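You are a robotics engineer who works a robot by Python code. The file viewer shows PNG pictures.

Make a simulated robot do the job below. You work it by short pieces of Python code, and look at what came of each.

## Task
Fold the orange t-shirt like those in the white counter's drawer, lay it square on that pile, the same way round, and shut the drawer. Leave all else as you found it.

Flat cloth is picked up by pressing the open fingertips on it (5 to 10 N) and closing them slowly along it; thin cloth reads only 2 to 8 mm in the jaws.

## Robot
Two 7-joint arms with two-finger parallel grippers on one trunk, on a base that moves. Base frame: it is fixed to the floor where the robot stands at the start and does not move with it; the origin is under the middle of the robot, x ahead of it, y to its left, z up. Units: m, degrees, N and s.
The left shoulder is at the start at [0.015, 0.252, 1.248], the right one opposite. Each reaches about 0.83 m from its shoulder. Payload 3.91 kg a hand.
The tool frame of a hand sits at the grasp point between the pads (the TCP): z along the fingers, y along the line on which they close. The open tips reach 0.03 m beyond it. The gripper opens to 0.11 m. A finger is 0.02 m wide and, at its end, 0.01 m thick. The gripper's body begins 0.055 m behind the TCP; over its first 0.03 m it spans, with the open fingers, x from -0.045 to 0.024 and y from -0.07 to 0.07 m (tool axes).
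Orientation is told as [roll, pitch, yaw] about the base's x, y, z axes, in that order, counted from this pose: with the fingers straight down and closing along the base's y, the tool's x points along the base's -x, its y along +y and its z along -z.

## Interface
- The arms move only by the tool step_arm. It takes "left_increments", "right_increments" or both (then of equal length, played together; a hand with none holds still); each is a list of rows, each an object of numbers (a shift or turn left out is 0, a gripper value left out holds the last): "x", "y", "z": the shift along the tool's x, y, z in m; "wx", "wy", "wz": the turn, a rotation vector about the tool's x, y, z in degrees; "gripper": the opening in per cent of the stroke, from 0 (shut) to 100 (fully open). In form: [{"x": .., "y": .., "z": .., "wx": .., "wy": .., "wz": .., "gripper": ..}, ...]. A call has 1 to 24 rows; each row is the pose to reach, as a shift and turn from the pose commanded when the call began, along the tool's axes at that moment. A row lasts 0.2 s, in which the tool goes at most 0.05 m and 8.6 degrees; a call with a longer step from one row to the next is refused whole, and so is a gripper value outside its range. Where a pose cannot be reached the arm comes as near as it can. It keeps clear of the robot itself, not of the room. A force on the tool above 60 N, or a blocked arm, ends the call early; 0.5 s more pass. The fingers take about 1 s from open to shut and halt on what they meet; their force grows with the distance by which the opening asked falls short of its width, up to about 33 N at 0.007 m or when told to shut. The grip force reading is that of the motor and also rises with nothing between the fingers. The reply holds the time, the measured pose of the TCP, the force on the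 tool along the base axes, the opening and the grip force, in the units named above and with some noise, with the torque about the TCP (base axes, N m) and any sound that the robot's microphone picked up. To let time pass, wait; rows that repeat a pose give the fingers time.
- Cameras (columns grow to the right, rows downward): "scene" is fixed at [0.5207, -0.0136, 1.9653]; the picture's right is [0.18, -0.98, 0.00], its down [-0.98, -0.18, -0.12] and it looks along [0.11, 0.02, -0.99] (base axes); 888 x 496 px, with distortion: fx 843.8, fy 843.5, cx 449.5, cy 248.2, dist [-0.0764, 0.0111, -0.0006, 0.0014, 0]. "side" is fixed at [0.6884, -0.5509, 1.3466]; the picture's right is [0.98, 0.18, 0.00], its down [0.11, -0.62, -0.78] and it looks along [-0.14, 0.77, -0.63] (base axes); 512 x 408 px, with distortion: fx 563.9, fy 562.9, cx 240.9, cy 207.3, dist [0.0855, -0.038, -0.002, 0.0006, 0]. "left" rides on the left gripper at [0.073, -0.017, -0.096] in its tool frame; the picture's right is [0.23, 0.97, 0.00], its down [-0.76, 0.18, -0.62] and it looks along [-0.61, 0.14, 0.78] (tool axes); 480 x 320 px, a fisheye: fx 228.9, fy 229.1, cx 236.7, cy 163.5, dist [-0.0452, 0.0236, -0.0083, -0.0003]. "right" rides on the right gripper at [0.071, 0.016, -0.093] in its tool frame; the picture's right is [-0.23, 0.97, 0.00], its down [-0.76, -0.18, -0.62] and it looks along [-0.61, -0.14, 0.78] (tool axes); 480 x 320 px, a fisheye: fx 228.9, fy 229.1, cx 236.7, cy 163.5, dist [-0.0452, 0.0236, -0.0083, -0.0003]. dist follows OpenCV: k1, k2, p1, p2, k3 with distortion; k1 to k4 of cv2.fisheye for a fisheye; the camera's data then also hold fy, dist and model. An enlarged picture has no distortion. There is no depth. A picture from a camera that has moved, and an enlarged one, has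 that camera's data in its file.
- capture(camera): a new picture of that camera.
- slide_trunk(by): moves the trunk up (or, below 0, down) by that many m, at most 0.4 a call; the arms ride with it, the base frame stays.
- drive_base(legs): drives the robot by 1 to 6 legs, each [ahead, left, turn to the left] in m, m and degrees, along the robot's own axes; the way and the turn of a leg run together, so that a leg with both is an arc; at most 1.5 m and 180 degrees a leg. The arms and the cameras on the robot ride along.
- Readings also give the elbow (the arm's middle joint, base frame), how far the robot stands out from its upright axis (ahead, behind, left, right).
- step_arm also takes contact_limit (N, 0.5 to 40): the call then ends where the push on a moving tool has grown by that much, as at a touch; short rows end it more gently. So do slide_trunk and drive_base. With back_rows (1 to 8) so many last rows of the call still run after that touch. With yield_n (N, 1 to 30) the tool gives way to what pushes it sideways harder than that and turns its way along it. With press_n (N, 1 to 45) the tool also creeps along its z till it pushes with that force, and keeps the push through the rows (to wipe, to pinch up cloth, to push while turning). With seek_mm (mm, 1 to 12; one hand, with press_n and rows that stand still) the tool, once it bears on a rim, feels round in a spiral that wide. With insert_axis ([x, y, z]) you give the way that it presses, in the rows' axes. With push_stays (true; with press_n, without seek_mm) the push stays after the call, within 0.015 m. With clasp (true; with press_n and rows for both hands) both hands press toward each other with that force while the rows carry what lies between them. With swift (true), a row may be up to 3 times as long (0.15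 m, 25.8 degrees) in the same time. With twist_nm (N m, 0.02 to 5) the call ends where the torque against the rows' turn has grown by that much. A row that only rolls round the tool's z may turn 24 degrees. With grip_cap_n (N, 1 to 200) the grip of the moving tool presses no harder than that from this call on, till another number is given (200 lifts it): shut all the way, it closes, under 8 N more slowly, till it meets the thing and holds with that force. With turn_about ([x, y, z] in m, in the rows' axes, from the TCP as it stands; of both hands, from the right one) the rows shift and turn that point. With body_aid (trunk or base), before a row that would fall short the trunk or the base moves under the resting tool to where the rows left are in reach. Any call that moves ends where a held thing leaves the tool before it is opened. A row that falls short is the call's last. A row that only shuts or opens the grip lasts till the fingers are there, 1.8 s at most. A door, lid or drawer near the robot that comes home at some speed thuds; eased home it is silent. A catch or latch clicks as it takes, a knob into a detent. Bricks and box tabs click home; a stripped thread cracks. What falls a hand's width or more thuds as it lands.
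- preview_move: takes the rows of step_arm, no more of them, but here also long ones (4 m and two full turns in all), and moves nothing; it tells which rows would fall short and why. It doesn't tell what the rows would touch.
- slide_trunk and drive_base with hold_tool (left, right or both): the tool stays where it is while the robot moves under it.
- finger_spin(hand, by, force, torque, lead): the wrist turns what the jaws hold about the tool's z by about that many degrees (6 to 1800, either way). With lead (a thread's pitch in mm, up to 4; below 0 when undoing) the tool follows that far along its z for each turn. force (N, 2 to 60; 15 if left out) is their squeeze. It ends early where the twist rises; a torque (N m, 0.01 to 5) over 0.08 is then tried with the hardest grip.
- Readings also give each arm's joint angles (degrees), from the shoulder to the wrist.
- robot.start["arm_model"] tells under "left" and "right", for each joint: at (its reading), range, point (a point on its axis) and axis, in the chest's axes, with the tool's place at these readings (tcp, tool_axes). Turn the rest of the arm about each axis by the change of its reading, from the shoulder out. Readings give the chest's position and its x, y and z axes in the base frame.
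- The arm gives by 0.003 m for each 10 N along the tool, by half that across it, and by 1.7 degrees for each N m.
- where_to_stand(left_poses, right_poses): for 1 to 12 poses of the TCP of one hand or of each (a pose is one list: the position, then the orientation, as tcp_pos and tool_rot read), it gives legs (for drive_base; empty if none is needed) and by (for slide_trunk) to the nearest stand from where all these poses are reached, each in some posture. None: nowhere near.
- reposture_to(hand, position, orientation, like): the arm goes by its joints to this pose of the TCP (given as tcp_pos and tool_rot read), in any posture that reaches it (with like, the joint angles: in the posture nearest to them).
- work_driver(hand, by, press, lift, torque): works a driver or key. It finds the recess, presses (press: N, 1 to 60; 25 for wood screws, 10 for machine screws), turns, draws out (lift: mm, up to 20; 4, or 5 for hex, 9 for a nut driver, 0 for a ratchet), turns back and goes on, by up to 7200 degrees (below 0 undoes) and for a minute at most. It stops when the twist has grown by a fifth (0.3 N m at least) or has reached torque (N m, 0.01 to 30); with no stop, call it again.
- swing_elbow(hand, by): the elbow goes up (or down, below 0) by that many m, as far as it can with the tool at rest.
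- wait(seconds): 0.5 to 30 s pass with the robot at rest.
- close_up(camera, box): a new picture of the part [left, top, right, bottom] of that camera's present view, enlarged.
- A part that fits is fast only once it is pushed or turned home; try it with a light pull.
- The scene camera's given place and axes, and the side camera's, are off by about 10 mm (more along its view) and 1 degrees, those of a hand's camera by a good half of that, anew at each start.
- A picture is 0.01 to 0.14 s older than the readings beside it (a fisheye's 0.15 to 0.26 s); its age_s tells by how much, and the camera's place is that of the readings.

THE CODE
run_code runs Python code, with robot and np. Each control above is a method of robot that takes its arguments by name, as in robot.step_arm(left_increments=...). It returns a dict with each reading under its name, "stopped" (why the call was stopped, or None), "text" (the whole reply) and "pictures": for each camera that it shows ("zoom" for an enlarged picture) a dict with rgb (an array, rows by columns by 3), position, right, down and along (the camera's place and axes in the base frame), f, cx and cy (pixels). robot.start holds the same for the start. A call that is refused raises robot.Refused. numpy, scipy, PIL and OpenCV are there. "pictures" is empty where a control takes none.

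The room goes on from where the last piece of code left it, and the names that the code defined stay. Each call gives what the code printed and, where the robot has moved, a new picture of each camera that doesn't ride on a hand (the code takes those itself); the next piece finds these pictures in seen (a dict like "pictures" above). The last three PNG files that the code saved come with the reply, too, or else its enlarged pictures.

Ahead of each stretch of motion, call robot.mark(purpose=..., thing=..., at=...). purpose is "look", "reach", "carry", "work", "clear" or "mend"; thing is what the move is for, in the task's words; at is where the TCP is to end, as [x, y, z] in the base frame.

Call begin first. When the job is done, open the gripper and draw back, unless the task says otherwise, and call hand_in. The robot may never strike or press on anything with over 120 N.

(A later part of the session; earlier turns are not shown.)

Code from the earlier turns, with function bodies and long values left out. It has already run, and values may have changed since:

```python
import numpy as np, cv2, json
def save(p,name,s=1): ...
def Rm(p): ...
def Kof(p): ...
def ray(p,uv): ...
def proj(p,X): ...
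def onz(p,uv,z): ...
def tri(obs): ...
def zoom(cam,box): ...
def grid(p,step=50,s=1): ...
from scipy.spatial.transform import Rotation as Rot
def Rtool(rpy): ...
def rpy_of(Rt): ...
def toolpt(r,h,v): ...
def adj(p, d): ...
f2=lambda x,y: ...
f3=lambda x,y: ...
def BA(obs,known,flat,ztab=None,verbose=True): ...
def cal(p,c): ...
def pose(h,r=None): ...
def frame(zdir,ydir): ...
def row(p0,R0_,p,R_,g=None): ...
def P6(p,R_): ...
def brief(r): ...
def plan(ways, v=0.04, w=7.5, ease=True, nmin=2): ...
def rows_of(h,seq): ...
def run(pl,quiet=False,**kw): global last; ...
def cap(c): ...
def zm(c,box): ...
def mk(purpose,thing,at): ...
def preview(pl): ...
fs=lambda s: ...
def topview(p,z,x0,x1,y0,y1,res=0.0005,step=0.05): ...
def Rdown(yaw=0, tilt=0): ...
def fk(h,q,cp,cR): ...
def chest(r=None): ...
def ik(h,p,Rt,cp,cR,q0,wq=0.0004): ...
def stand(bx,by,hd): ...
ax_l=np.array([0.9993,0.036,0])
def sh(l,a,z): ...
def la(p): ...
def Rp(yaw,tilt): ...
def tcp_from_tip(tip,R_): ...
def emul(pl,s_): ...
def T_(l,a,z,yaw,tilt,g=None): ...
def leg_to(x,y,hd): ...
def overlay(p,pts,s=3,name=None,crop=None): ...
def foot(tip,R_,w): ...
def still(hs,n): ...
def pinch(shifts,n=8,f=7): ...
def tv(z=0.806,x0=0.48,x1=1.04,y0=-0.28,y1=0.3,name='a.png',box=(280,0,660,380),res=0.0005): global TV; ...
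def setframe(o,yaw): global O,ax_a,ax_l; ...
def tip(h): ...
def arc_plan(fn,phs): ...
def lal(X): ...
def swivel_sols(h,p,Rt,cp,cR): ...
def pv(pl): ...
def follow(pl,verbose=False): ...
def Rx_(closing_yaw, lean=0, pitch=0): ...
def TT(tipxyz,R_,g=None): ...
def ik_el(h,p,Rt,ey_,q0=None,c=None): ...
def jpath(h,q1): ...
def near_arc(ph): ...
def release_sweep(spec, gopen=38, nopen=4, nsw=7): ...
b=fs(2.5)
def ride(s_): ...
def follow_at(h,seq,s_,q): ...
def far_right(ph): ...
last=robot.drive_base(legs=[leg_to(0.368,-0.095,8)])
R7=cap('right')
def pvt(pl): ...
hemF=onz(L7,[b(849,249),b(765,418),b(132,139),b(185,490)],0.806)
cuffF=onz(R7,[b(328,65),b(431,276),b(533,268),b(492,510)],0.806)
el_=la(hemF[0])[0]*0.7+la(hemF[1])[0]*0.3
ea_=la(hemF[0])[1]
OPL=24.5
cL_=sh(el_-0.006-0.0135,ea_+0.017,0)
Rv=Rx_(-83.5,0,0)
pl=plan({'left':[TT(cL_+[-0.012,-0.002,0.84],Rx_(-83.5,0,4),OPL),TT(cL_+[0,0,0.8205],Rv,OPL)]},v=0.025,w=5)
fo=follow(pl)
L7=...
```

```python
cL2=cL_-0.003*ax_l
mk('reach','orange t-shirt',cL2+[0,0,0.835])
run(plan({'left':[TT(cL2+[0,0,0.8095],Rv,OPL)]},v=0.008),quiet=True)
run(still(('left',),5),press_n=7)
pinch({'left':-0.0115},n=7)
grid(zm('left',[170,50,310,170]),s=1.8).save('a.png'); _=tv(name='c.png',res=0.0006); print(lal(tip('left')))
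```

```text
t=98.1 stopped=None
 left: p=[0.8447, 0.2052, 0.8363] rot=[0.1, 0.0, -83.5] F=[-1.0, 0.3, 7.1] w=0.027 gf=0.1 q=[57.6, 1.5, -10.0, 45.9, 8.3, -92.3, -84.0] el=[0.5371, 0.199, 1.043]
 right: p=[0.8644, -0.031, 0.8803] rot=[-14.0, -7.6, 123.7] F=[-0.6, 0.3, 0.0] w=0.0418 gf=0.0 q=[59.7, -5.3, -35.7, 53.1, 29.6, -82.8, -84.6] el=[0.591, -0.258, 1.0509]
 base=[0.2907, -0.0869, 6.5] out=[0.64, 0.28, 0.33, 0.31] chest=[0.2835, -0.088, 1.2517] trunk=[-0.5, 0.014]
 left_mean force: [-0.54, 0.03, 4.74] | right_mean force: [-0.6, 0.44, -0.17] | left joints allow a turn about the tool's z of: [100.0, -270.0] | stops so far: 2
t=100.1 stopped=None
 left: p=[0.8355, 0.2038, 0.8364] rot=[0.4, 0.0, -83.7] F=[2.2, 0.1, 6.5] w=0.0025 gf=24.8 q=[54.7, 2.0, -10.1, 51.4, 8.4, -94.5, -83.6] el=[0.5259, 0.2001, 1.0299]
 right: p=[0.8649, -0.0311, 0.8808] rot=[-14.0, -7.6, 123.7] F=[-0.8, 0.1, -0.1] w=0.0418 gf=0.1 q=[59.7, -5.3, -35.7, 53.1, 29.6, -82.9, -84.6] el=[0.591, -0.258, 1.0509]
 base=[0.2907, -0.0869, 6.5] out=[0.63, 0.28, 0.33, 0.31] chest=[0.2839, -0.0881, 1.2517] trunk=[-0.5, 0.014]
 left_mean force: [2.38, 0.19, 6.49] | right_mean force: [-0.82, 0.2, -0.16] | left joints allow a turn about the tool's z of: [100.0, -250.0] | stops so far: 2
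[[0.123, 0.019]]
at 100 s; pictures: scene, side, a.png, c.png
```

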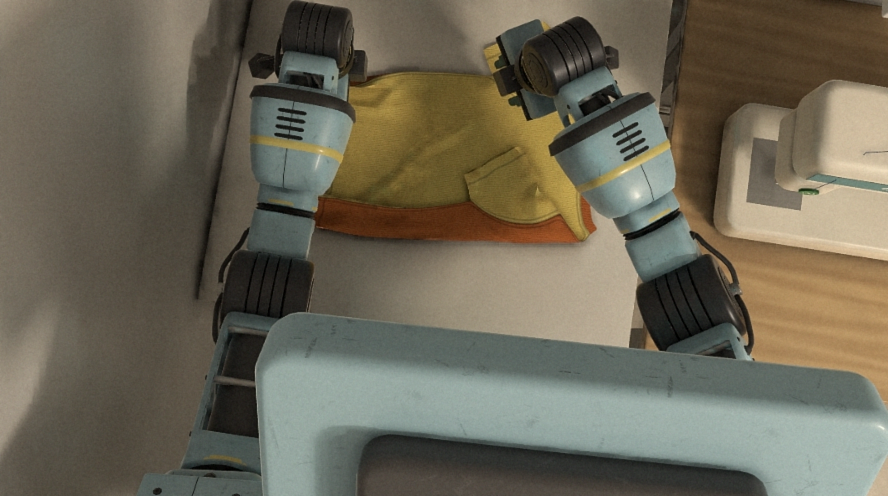

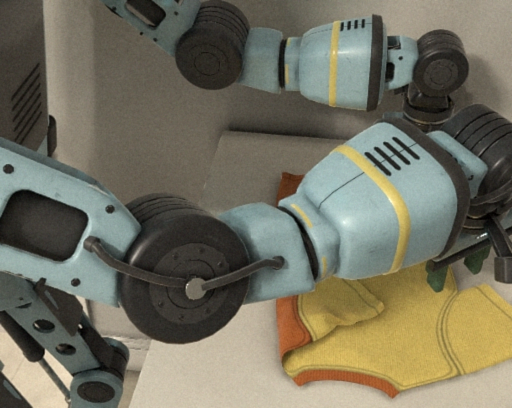

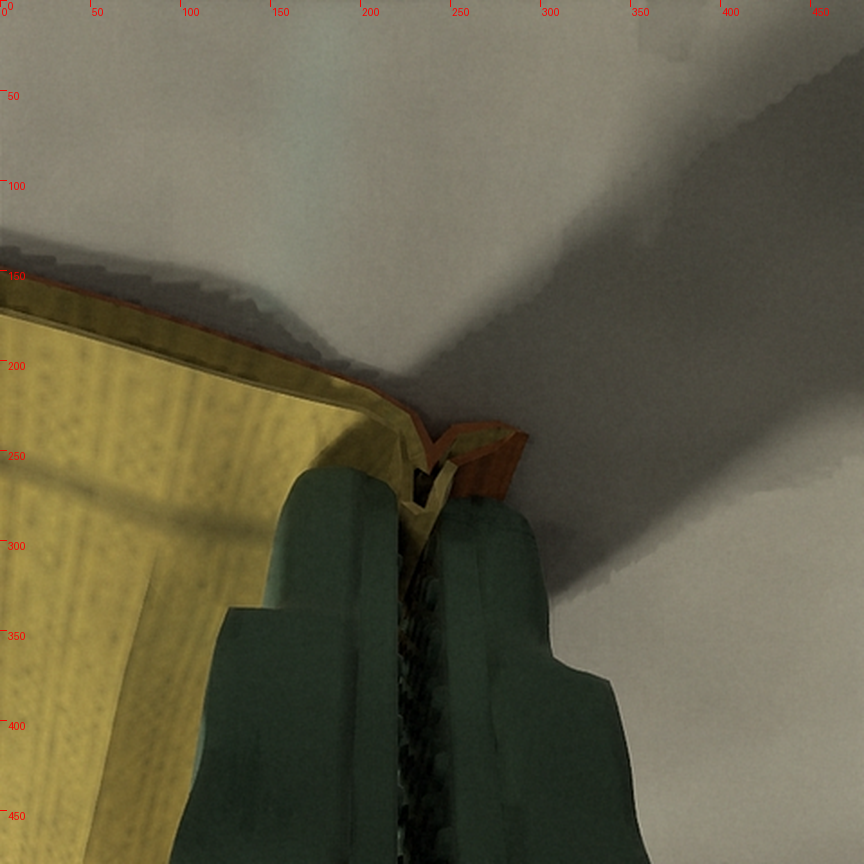

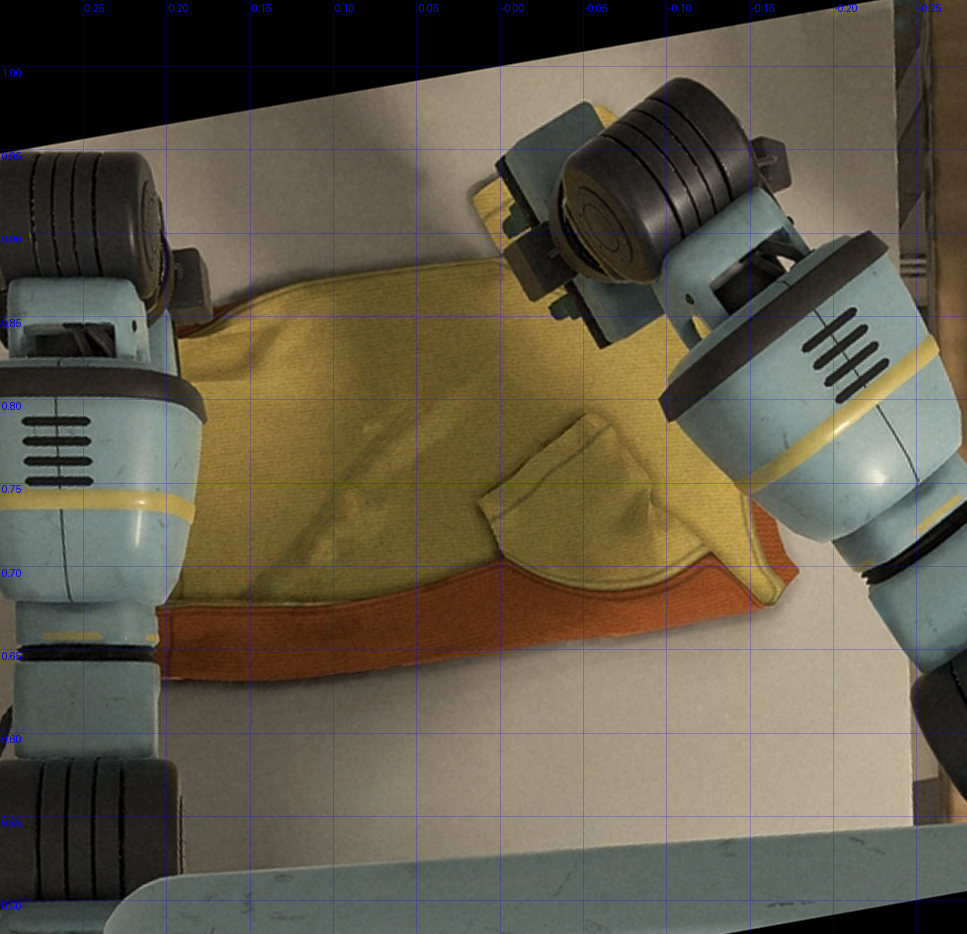

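```python
lL,aL=la(tip('left'))
pl=plan({'left':[TT(sh(lL-0.001,aL,0.812),Rx_(-83.5,0,5),0),TT(sh(lL-0.005,aL,0.82),Rx_(-83.5,0,18),0)]},v=0.008,w=5); fo=follow(pl)
mk('work','orange t-shirt',pl['left'][-1][0]); run(pl,quiet=True)
mk('reach','orange t-shirt',[0.927,-0.039,0.835])
last=robot.slide_trunk(by=-0.12,hold_tool='both'); brief(last); print(last['chest axes'])
uF=cuffF[1]-cuffF[0]; uF[2]=0; uF/=np.linalg.norm(uF); wF=np.array([-uF[1],uF[0],0]); print(uF,wF)
yawF=np.degrees(np.arctan2(wF[1],wF[0]))%360-90; cF=cuffF[0]*[1,1,0]+0.043*uF+0.025*wF; print(yawF,cF,lal(cF))
pl=plan({'right':[TT(cF+[-0.01,0,0.84],Rx_(yawF,0,4),33),TT(cF+[0,0,0.82],Rp(yawF,0),33)]},v=0.02,w=5); fo=follow(pl); preview(pl)
print(pvt({'right':[TT(cF+[0,0,0.803],Rp(yawF,0))]}))
```

```text
left q6 [-95, -94, -92, -90, -88] 
   elbow y [0.2, 0.2, 0.2, 0.21, 0.21] z min 0.97 q4 min 56.0 err 0.0 end q [ 40.   4.  -9.  78.   8. -88. -82.]
t=104.6 stopped=the arm was blocked (left forearm on something outside, ahead, 0.80 m up); the commanded pose is now the measured one
 left: p=[0.8193, 0.2027, 0.8596] rot=[17.6, -1.8, -83.6] F=[0.1, -0.1, 0.1] w=0.0025 gf=24.6 q=[57.3, 4.8, -7.3, 102.5, 8.7, -113.9, -79.9] el=[0.512, 0.2162, 0.8588]
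 right: p=[0.865, -0.0319, 0.8832] rot=[-14.2, -7.6, 123.7] F=[-0.5, -0.1, -0.2] w=0.0418 gf=0.1 q=[74.7, -3.5, -32.1, 80.6, 29.3, -106.4, -75.5] el=[0.6369, -0.2651, 0.927]
 base=[0.2907, -0.087, 6.5] out=[0.63, 0.29, 0.33, 0.31] chest=[0.3355, -0.082, 1.1408] trunk=[-0.395, 0.119]
 the left forearm leant on something, up to 68 N | hardest press of base, trunk or arm so far: 31 N | stops so far: 3
[[0.8834, 0.1013, -0.4575], [-0.1139, 0.9935, 0.0], [0.4545, 0.0521, 0.8892]]
[-0.5767  0.817   0.    ] [-0.817  -0.5767  0.    ]
125.21562476725316 [ 0.9325 -0.036   0.    ] [[0.192, 0.269]]
right q6 [-106, -106, -105, -103, -99, -97] 
   elbow y [-0.26, -0.25, -0.24, -0.23, -0.21, -0.21] z min 0.94 q4 min 33.0 err 0.0 end q [ 95. -13. -36.  33.  28. -97. -89.]
preview 6 rows: every row is in reach
every row is in reach
at 105 s; hardest press of base, trunk or arm so far: 31 N; pictures: scene, side
```

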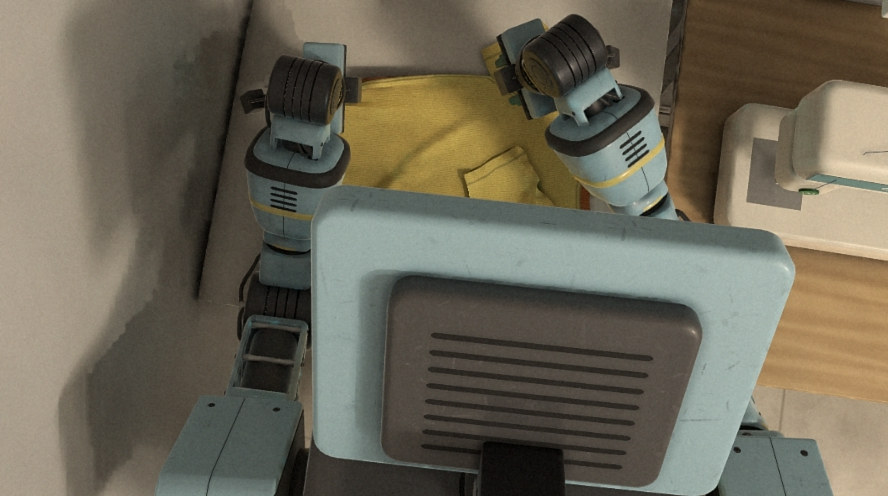

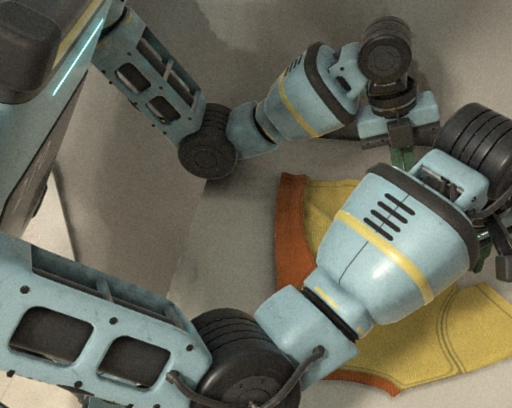

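```python
def chest_local(r):
    bx,by,hd=r['robot x, y, heading']; Rz=Rot.from_euler('z',hd,degrees=True).as_matrix(); cp,cR=chest(r)
    return Rz.T@(cp-[bx,by,0]),np.degrees(np.arcsin(-cR[2,0]))
CH=[(0.,*chest_local(robot.start)),(-0.105,*chest_local(last))]
mk('mend','left elbow off the counter',pose('left')[0])
last=robot.slide_trunk(by=0.07,hold_tool='both'); brief(last)
CH.insert(1,(-(last['trunk travel left (down, up)'][1]-0.014),*chest_local(last))); print(CH)
def stand(bx,by,hd,tr=None):
    if tr is None: lp,pit=chest_local(last)
    else:
        hs=[-c[0] for c in CH]; lp=np.array([np.interp(-tr,hs,[c[1][i] for c in CH]) for i in range(3)]); pit=np.interp(-tr,hs,[c[2] for c in CH])
    Rz=Rot.from_euler('z',hd,degrees=True).as_matrix(); return np.array([bx,by,0])+Rz@lp,Rz@Rot.from_euler('y',pit,degrees=True).as_matrix()
def sim_stand(s_,n=6):
    s0=np.array(last['robot x, y, heading']); qs={}
    for h in ('left','right'):
        q=np.array(last[h+'_joint angles']); rec=[]
        for f in np.linspace(0,1,n)[1:]:
            q,e,er,pts=ik(h,*pose(h),*stand(*(s0+(np.array(s_[:3])-s0)*f),*s_[3:]),q); rec.append(np.r_[q[[3,5]],pts[3],e])
        print(h,np.array(rec)[[len(rec)//2,-1]].round(3).tolist()); qs[h]=q
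    return qs
for s_ in [(0.29,-0.087,18),(0.29,-0.087,22),(0.28,-0.087,26)]:
    print(s_); qs=sim_stand(s_)
    q,e,er,pts=ik('right',*TT(cF+[0,0,0.804],Rp(yawF,0))[:2],*stand(*s_),qs['right']); print('  pinch',q.round(0),e,np.linalg.norm(pts[5]-pts[1]).round(3),pts[3])
```

```text
t=106.4 stopped=None
 left: p=[0.8192, 0.203, 0.8585] rot=[17.5, -1.8, -83.6] F=[0.1, -0.5, 0.4] w=0.0025 gf=24.6 q=[45.4, 5.0, -8.4, 90.4, 8.1, -99.1, -80.8] el=[0.474, 0.2122, 0.9279]
 right: p=[0.8649, -0.0314, 0.8819] rot=[-14.1, -7.6, 123.7] F=[-0.2, 0.0, 0.1] w=0.0418 gf=0.1 q=[64.2, -3.3, -34.7, 67.5, 28.7, -92.5, -80.3] el=[0.607, -0.2682, 0.9981]
 base=[0.2907, -0.0869, 6.5] out=[0.63, 0.28, 0.33, 0.31] chest=[0.3094, -0.0849, 1.2158] trunk=[-0.465, 0.049]
 hardest press of base, trunk or arm so far: 31 N | stops so far: 3
[(0.0, array([-0.0053, -0.0036,  1.2518]), np.float64(10.45714276221904)), (-0.035, array([ 0.0188, -0.0001,  1.2158]), np.float64(18.071283828731016)), (-0.105, array([ 0.0451, -0.0001,  1.1408]), np.float64(27.22590435794297))]
(0.29, -0.087, 18)
left [[81.975, -95.933, 0.468, 0.206, 0.944, 0.0], [75.718, -93.405, 0.464, 0.201, 0.957, 0.0]]
right [[77.554, -96.202, 0.621, -0.276, 0.977, 0.0], [83.598, -98.204, 0.63, -0.281, 0.966, 0.0]]
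  pinch [ 75.   0. -32.  37.  27. -90. -88.] 7.933807773098138e-05 0.626 [ 0.6784 -0.2093  1.0512]
(0.29, -0.087, 22)
left [[78.819, -94.676, 0.466, 0.203, 0.951, 0.0], [69.905, -90.958, 0.461, 0.196, 0.97, 0.0]]
right [[80.803, -97.309, 0.626, -0.279, 0.971, 0.0], [88.585, -99.733, 0.638, -0.284, 0.957, 0.0]]
  pinch [ 70.   6. -30.  48.  27. -94. -86.] 4.887620050922808e-05 0.609 [ 0.6859 -0.2216  1.0266]
(0.28, -0.087, 26)
left [[73.607, -92.522, 0.463, 0.2, 0.962, 0.0], [59.605, -86.419, 0.457, 0.191, 0.994, 0.0]]
right [[82.398, -97.767, 0.628, -0.279, 0.968, 0.0], [90.984, -100.227, 0.64, -0.285, 0.955, 0.0]]
  pinch [ 68.  11. -27.  53.  28. -96. -85.] 4.190651674803166e-05 0.6 [ 0.688  -0.2242  1.0173]
at 106 s; hardest press of base, trunk or arm so far: 31 N; pictures: scene, side
```

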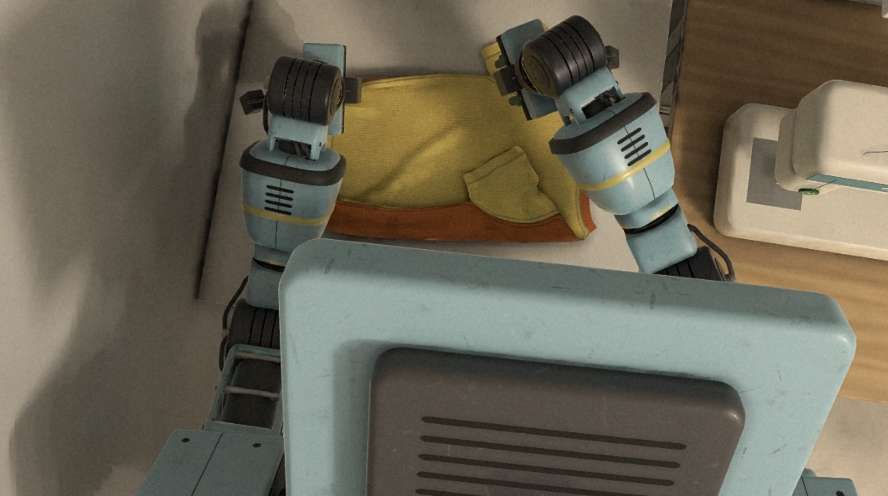

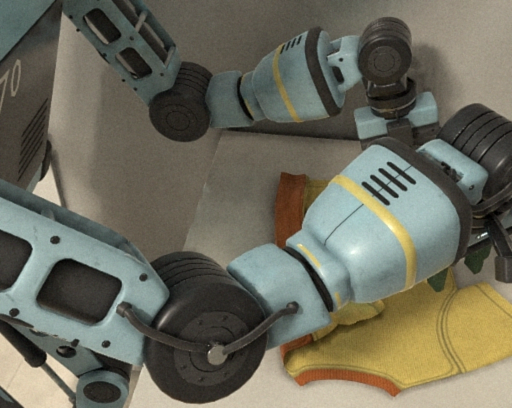

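```python
DRAWER=0.0
def boxd(p,lo,hi): return np.linalg.norm(np.maximum(np.maximum(np.array(lo)-p,p-np.array(hi)),0))
def room_d(p):
    d={'wall':0.345+0.024*(p[0]-0.5)-p[1]-(0.004 if p[0]<0.2 else 0),
       'counter':boxd(p,[0.515-0.024*p[1],-0.25,0.62],[1.2,0.4,0.802]),'table':boxd(p,[0.53,-1.5,0.7],[1.2,-0.275,0.77]),
       'machine':min(boxd(p,[0.72,-0.8,0.7],[0.92,-0.335,0.85]),boxd(p,[0.745,-0.8,0.7],[0.89,-0.33,1.1]))}
    if DRAWER>0:
        x0=0.525-DRAWER; d['drawerfront']=boxd(p,[x0-0.008,-0.235,0.62],[x0+0.026,0.335,0.775]); d['drawerside']=min(boxd(p,[x0,0.295,0.62],[0.55,0.33,0.76]),boxd(p,[x0,-0.235,0.62],[0.55,-0.2,0.76]))
    return d
def arm_clear(pts,p,R_):
    sp=[(pts[1]+(pts[3]-pts[1])*f,0.06) for f in (0,.3,.6,.85,1)]+[(pts[3]+(pts[5]-pts[3])*f,r) for f,r in ((.25,.05),(.5,.06),(.7,.066),(1,.052))]
    sp+=[(p+R_@np.array(v),r) for v,r in (((0,0,-.13),.045),((.075,0,-.098),.022),((0,.05,-.075),.027),((0,-.05,-.075),.027),((-.03,0,-.08),.024))]
    best=(9,'')
    for i,(c,r) in enumerate(sp):
        for k,v in room_d(c).items():
            if v-r<best[0]: best=(round(v-r,3),f'{k}#{i}')
    return best
def follow(pl,c=None,q0=None):
    out={}; ok=True; c=c or chest()
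    for h,s in pl.items():
        q=np.array(q0[h] if q0 else last[h+'_joint angles'],float); rec=[]; cl=[]
        for p,R_,g in s:
            q,e,er,pts=ik(h,np.array(p),R_,*c,q); rec.append(np.r_[q,pts[3],e,er]); cl.append(arm_clear(pts,np.array(p),R_))
        rec=np.array(rec); out[h]=rec; m=min(cl)
        print(h,'q6 %.0f..%.0f'%(rec[:,5].min(),rec[:,5].max()),'q4 %.0f..%.0f'%(rec[:,3].min(),rec[:,3].max()),'q2 min %.0f'%rec[:,1].min(),'elbow y %.3f..%.3f z min %.3f'%(rec[:,8].min(),rec[:,8].max(),rec[:,9].min()),'clear',m,'at row',cl.index(m),'err %.4f'%rec[:,10].max(),'end q',rec[-1,:7].round(0))
        ok&=abs(rec[:,5]).max()<113 and m[0]>0.018 and rec[:,10].max()<0.002
    out['ok']=ok; return out
s_=(0.289,-0.087,18.5); qs=sim_stand(s_)
lL,aL=la(tip('left')); lR,aR=la(cF+0.015*wF); print(lL,aL,lR,aR,tip('left'))
def far_arc(ph):
    c=(1-np.cos(np.radians(ph)))/2; s=np.sin(np.radians(ph)); f=ph/180
    return (TT(sh(lL+(0.056-lL)*c,aL,0.829+0.012*s-0.006*f),Rx_(-83.5,0,17.5+15*f),0),
      TT(sh(lR+(0.003-lR)*c,aR,0.806+0.054*s**0.8+0.019*f),Rot.from_euler('y',-28*min(1,f*1.4),degrees=True).as_matrix()@Rp(yawF-57*c,0),0))
pl=arc_plan(far_arc,np.linspace(0,179.9,14)); fo=follow(pl,stand(*s_),qs)
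if fo['ok']:
    mk('reach','orange t-shirt',cF+[0,0,0.835])
    last=robot.drive_base(legs=[leg_to(*s_)],hold_tool='both'); brief(last)
```

```text
left [[81.413, -95.71, 0.468, 0.205, 0.946, 0.0], [74.697, -92.98, 0.464, 0.2, 0.96, 0.0]]
right [[77.803, -96.283, 0.621, -0.276, 0.977, 0.0], [83.986, -98.314, 0.63, -0.281, 0.965, 0.0]]
0.11584484720403607 0.019124471606845318 0.17917366647587796 0.27572612292401544 [0.8283 0.2031 0.8299]
left q6 -93..-84 q4 74..101 q2 min -4 elbow y 0.197..0.201 z min 0.899 clear (np.float64(0.052), 'wall#10') at row 0 err 0.0000 end q [ 35.   1. -17. 101.   6. -84. -83.]
right q6 -110..-94 q4 48..117 q2 min 3 elbow y -0.301..-0.229 z min 0.888 clear (np.float64(0.042), 'counter#4') at row 11 err 0.0000 end q [  29.    6.  -35.  115.  -12. -104.  -19.]
t=108.7 stopped=None
 left: p=[0.8199, 0.2027, 0.8598] rot=[17.3, -1.9, -83.5] F=[-0.3, -0.1, 0.3] w=0.0025 gf=24.4 q=[54.9, -4.0, -18.0, 74.2, 7.6, -93.0, -82.2] el=[0.465, 0.2039, 0.962]
 right: p=[0.8654, -0.0322, 0.883] rot=[-14.4, -7.7, 123.8] F=[-0.3, 0.4, 0.0] w=0.0418 gf=0.0 q=[56.1, 10.0, -27.8, 84.3, 30.4, -97.9, -74.5] el=[0.6318, -0.284, 0.9661]
 base=[0.293, -0.0888, 18.5] out=[0.64, 0.28, 0.31, 0.37] chest=[0.3064, -0.081, 1.2161] trunk=[-0.465, 0.049]
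 hardest press of base, trunk or arm so far: 31 N | stops so far: 3
at 109 s; hardest press of base, trunk or arm so far: 31 N; pictures: scene, side
```

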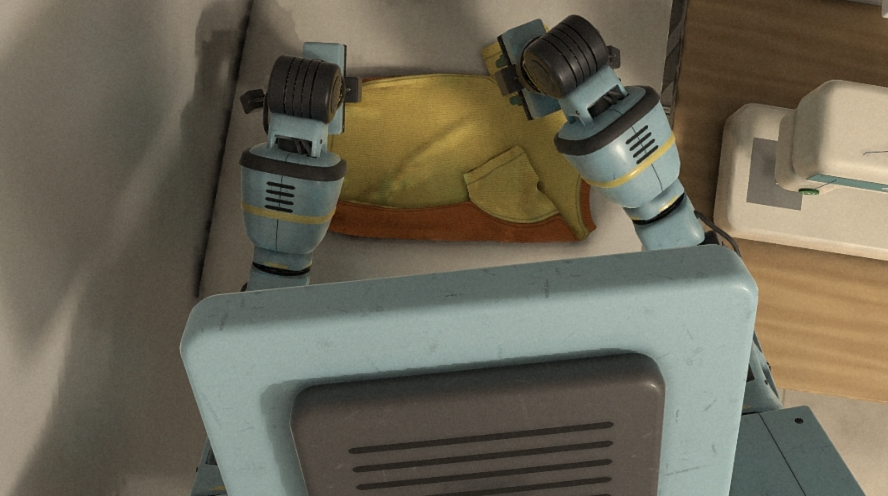

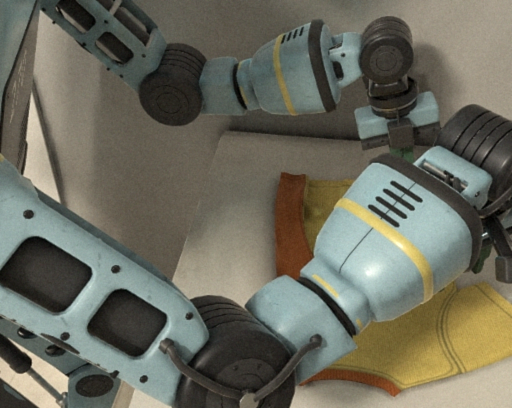

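```python
pl=plan({'right':[TT(cF+[-0.012,0,0.84],Rx_(yawF,0,4),33),TT(cF+[0,0,0.823],Rp(yawF,0),33)]},v=0.022,w=5); fo=follow(pl)
if fo['ok'] and preview(pl):
    mk('reach','orange t-shirt',pl['right'][-1][0]); run(pl)
    R7=cap('right'); overlay(R7,foot(cF,Rp(yawF,0),last['right_grip_width']),name='a.png'); grid(cap('left'),s=2).save('b.png')
```

```text
right q6 -99..-93 q4 42..81 q2 min 2 elbow y -0.279..-0.216 z min 0.974 clear (np.float64(0.051), 'machine#4') at row 2 err 0.0000 end q [ 75.   2. -33.  42.  28. -93. -87.]
preview 6 rows: every row is in reach
t=110.3 stopped=None
 left: p=[0.8199, 0.2024, 0.8598] rot=[17.3, -1.9, -83.5] F=[-0.1, -0.2, 0.2] w=0.0025 gf=24.5 q=[54.9, -4.0, -18.0, 74.3, 7.6, -93.0, -82.2] el=[0.465, 0.2039, 0.962]
 right: p=[0.932, -0.0361, 0.8531] rot=[0.2, 0.2, 125.4] F=[-0.4, 0.2, 0.3] w=0.0356 gf=0.0 q=[75.4, 2.1, -33.6, 42.0, 28.7, -93.6, -86.8] el=[0.6821, -0.216, 1.0511]
 base=[0.2929, -0.0888, 18.5] out=[0.69, 0.28, 0.31, 0.32] chest=[0.3065, -0.0811, 1.2161] trunk=[-0.465, 0.049]
 right joints allow a turn about the tool's z of: [280.0, -90.0] | hardest press of base, trunk or arm so far: 31 N | stops so far: 3
at 110 s; hardest press of base, trunk or arm so far: 31 N; pictures: scene, side, a.png, b.png
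```

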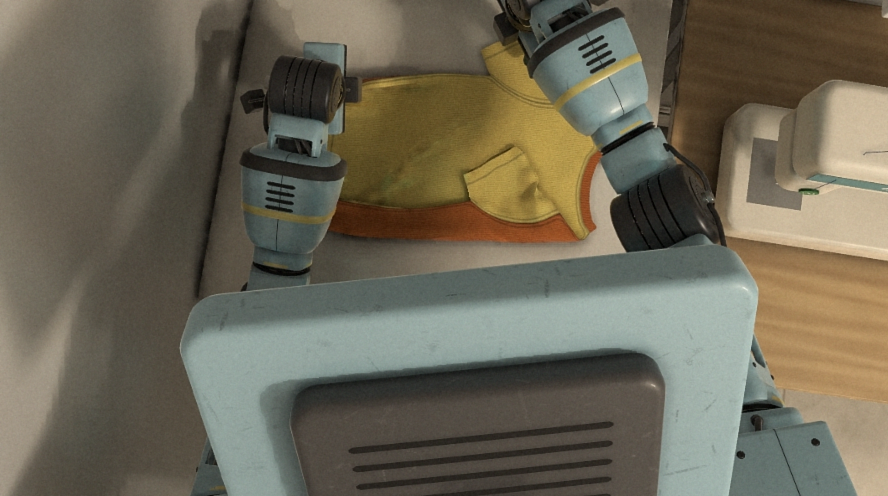

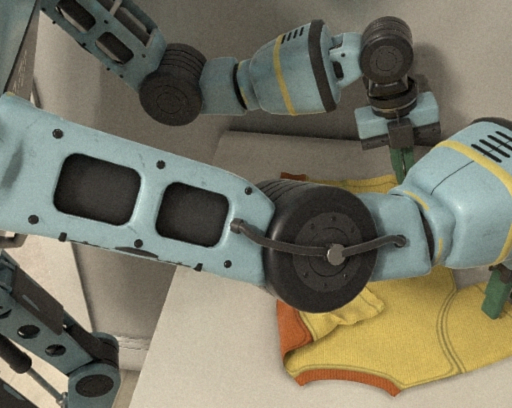

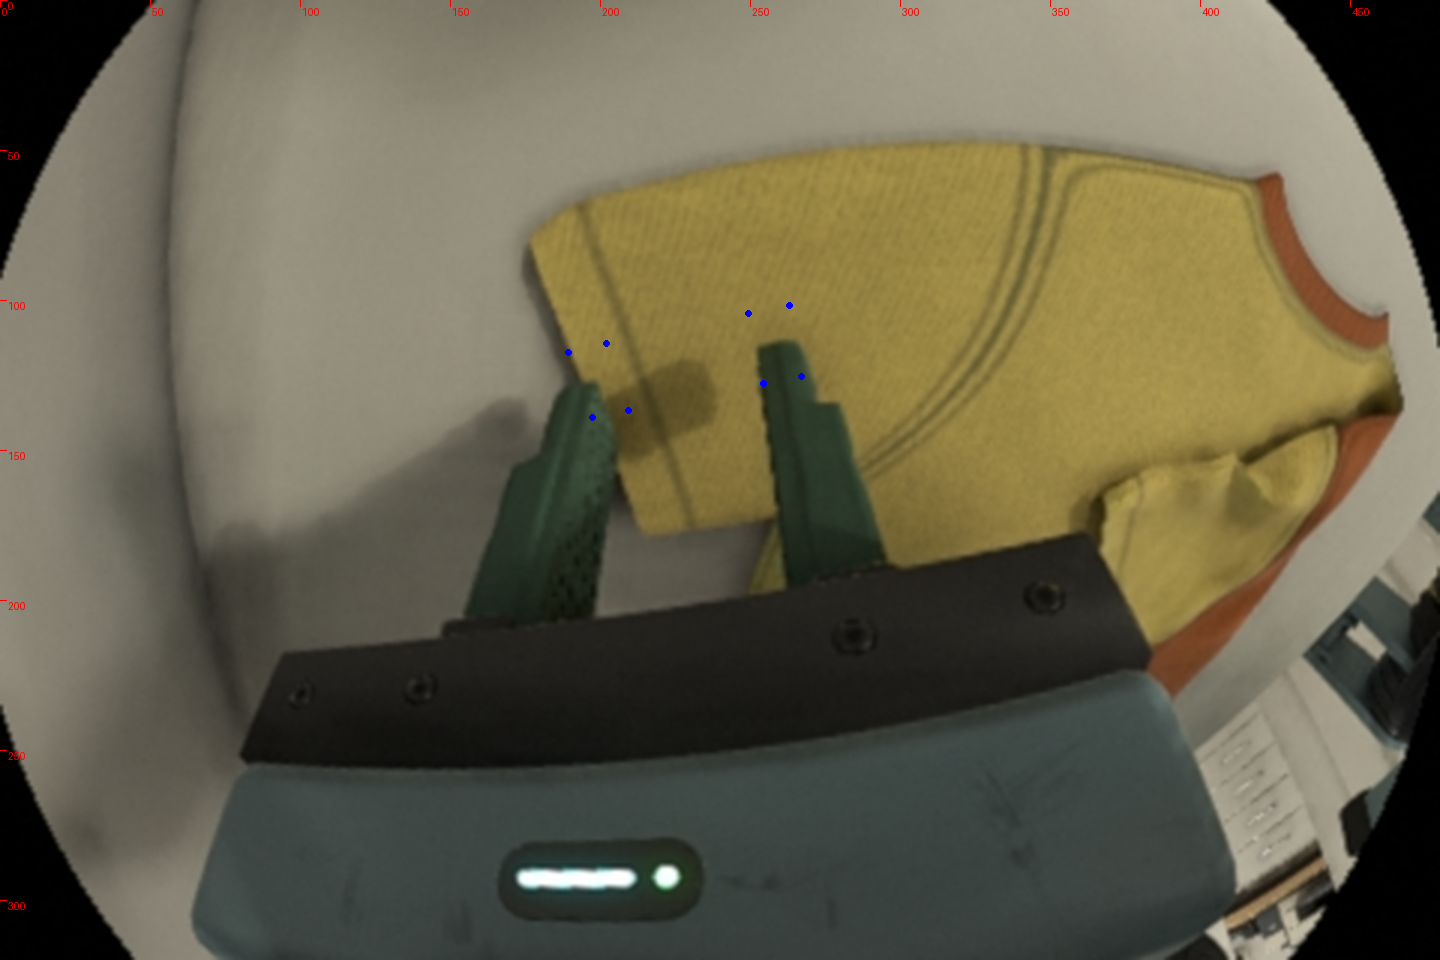

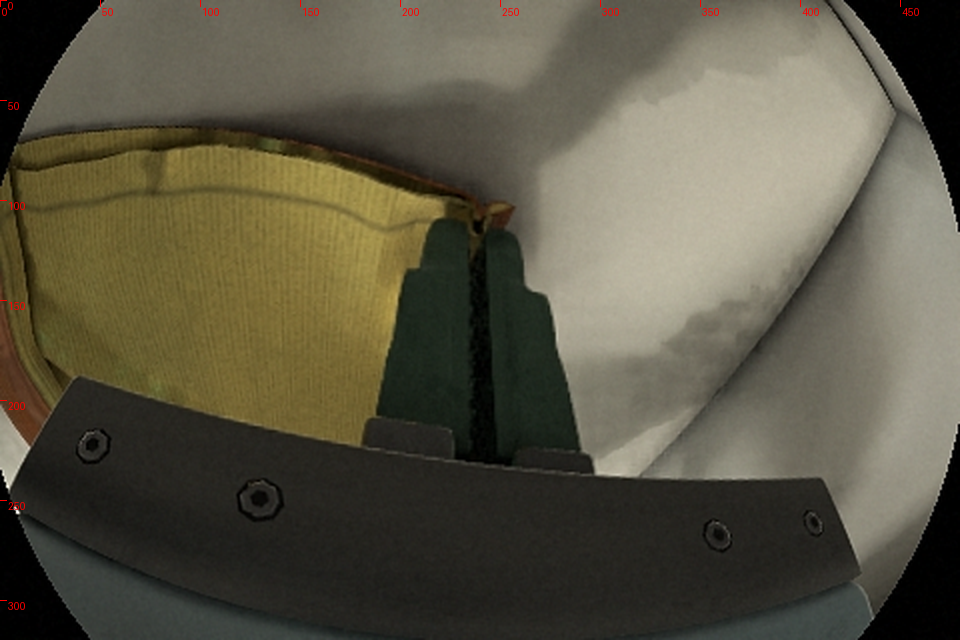

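```python
pl=plan({'right':[TT(cF+0.001*wF+[0,0,0.810],Rp(yawF,0),33)]},v=0.008); fo=follow(pl)
mk('reach','orange t-shirt',pl['right'][-1][0]); run(pl,quiet=True)
run(still(('right',),5),press_n=7,quiet=True); print(last['right_contact_force'])
pinch({'right':0.015})
grid(cap('right'),s=2).save('a.png'); _=tv(name='c.png',res=0.0006); print(tip('left'),tip('right'))
```

```text
right q6 -93..-91 q4 40..41 q2 min 2 elbow y -0.216..-0.215 z min 1.049 clear (np.float64(0.071), 'machine#4') at row 0 err 0.0000 end q [ 75.   2. -34.  40.  29. -91. -87.]
[-2.2, -1.6, 9.0]
t=115.1 stopped=None
 left: p=[0.8195, 0.2028, 0.8596] rot=[17.3, -1.9, -83.5] F=[0.0, 0.0, 0.3] w=0.0025 gf=24.9 q=[54.9, -4.0, -18.0, 74.3, 7.6, -93.0, -82.2] el=[0.465, 0.2039, 0.962]
 right: p=[0.921, -0.0436, 0.8347] rot=[-0.6, -0.3, 125.1] F=[1.6, 0.4, 6.3] w=0.0047 gf=5.1 q=[71.0, 4.0, -33.3, 47.6, 28.6, -93.5, -85.5] el=[0.6729, -0.231, 1.0291]
 base=[0.293, -0.0888, 18.5] out=[0.67, 0.28, 0.31, 0.33] chest=[0.3061, -0.0809, 1.2159] trunk=[-0.465, 0.049]
 left_mean force: [0.01, -0.05, 0.31] | right_mean force: [0.94, 1.33, 6.92] | right joints allow a turn about the tool's z of: [280.0, -90.0] | hardest press of base, trunk or arm so far: 31 N | stops so far: 3
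[0.8285 0.2029 0.831 ] [ 0.9212 -0.0433  0.8047]
at 115 s; hardest press of base, trunk or arm so far: 31 N; pictures: scene, side, a.png, c.png
```

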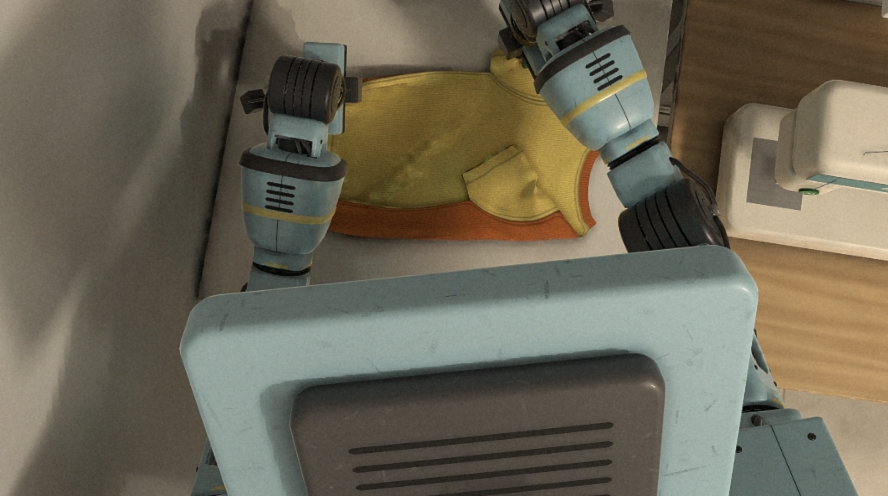

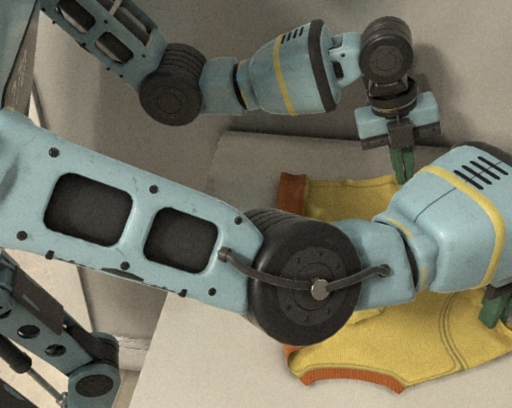

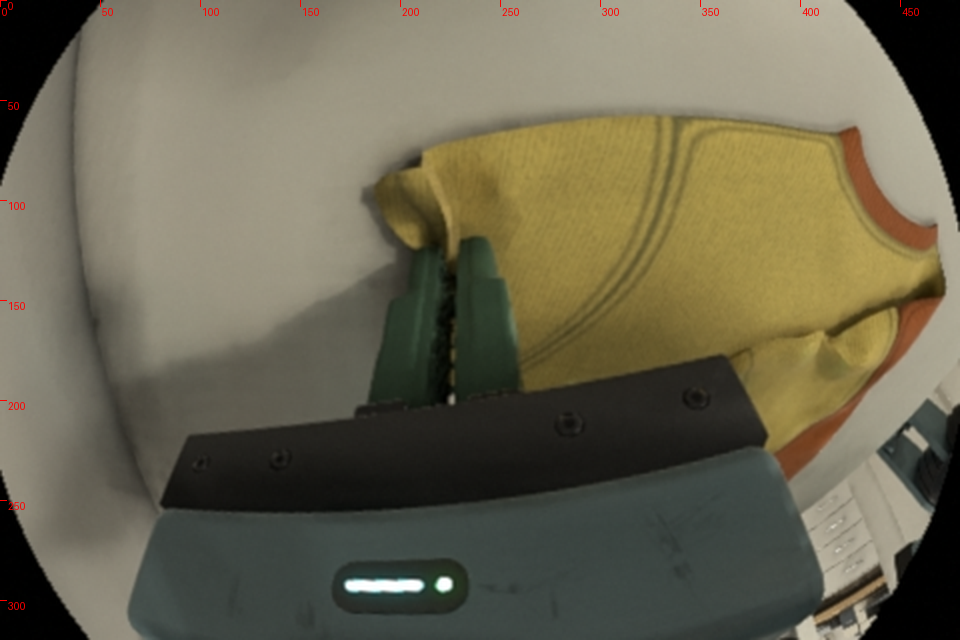

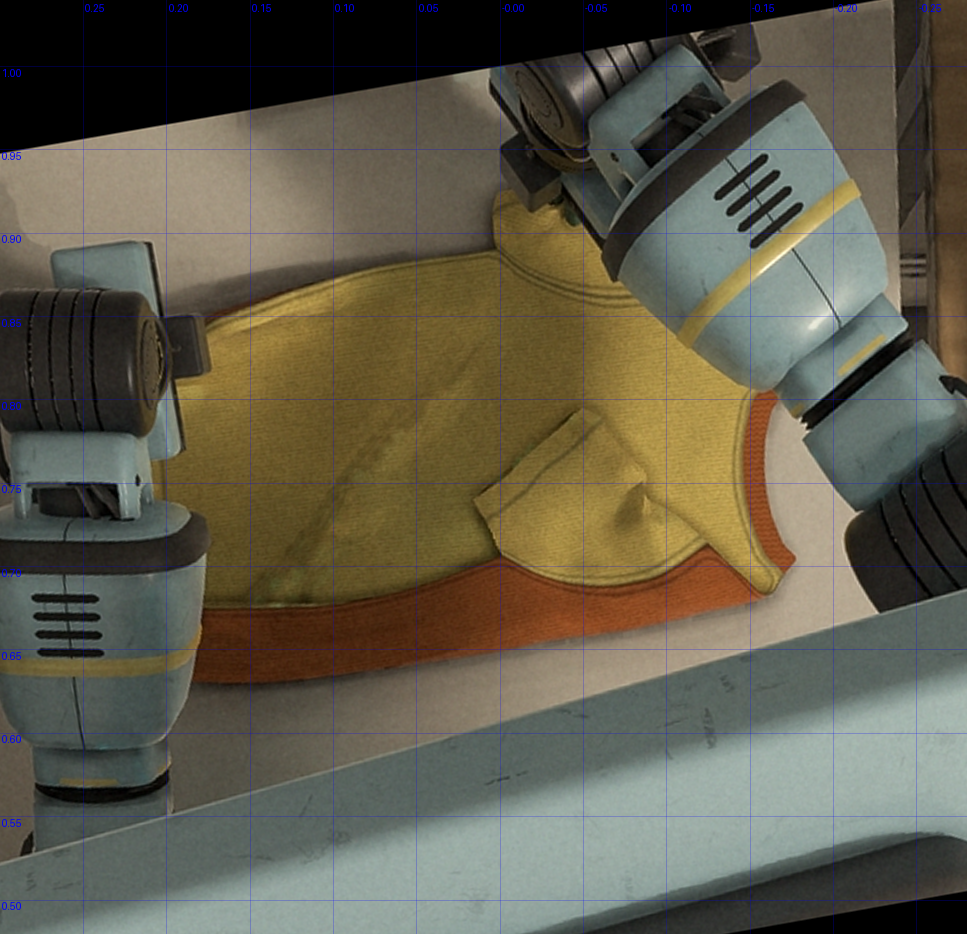

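```python
setframe((0.713,0.209),6.4)
lL,aL=la(tip('left')); lR,aR=la(tip('right')); print(lL,aL,lR,aR)
def far_arc(ph):
    c=(1-np.cos(np.radians(ph)))/2; s=np.sin(np.radians(ph)); f=ph/180
    return (TT(sh(lL+(0.051-lL)*c,aL,0.831+0.009*s-0.007*f),Rx_(-83.5,0,17.5+15*f),0),
      TT(sh(lR+(0.0-lR)*c,aR,0.806+0.052*s**0.8+0.022*f),Rot.from_euler('y',-28*min(1,f*1.4),degrees=True).as_matrix()@Rp(yawF-57*c,0),0))
pl=arc_plan(far_arc,[5,14,25,37,50,63,76,89,102,115,128,141,153,164,173,179.9]); fo=follow(pl)
if fo['ok'] and preview(pl):
    mk('work','orange t-shirt',pl['right'][-1][0]); run(pl)
    L4=cap('left');R4=cap('right')
    grid(L4,s=2).save('a.png'); grid(R4,s=2).save('b.png'); _=tv(name='c.png',res=0.0006)
```

```text
0.11406806611036482 0.018966888367043584 0.178746804618158 0.27392267676208704
left q6 -93..-84 q4 75..102 q2 min -4 elbow y 0.203..0.205 z min 0.899 clear (np.float64(0.052), 'wall#10') at row 0 err 0.0000 end q [ 35.   2. -18. 102.   6. -84. -82.]
right q6 -110..-95 q4 50..117 q2 min 4 elbow y -0.303..-0.233 z min 0.889 clear (np.float64(0.044), 'counter#4') at row 13 err 0.0000 end q [  30.    7.  -36.  116.  -11. -105.  -17.]
preview 16 rows: every row is in reach
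t=118.9 stopped=None
 left: p=[0.7502, 0.196, 0.8489] rot=[32.3, -3.3, -84.7] F=[0.2, -0.1, 0.4] w=0.0025 gf=24.0 q=[34.8, 2.2, -19.0, 101.4, 6.6, -84.0, -81.2] el=[0.3599, 0.2061, 0.8991]
 right: p=[0.7279, -0.064, 0.8511] rot=[-26.1, -9.5, 70.4] F=[-0.2, 0.0, -0.2] w=0.0043 gf=4.1 q=[30.6, 7.5, -37.5, 115.4, -9.9, -105.3, -15.7] el=[0.504, -0.3082, 0.8909]
 base=[0.293, -0.0888, 18.5] out=[0.55, 0.28, 0.32, 0.35] chest=[0.3066, -0.0809, 1.2159] trunk=[-0.465, 0.049]
 left joints allow a turn about the tool's z of: [200.0, -40.0] | right joints allow a turn about the tool's z of: [50.0, -250.0] | hardest press of base, trunk or arm so far: 31 N | stops so far: 3
at 119 s; hardest press of base, trunk or arm so far: 31 N; pictures: scene, side, a.png, b.png, c.png
```

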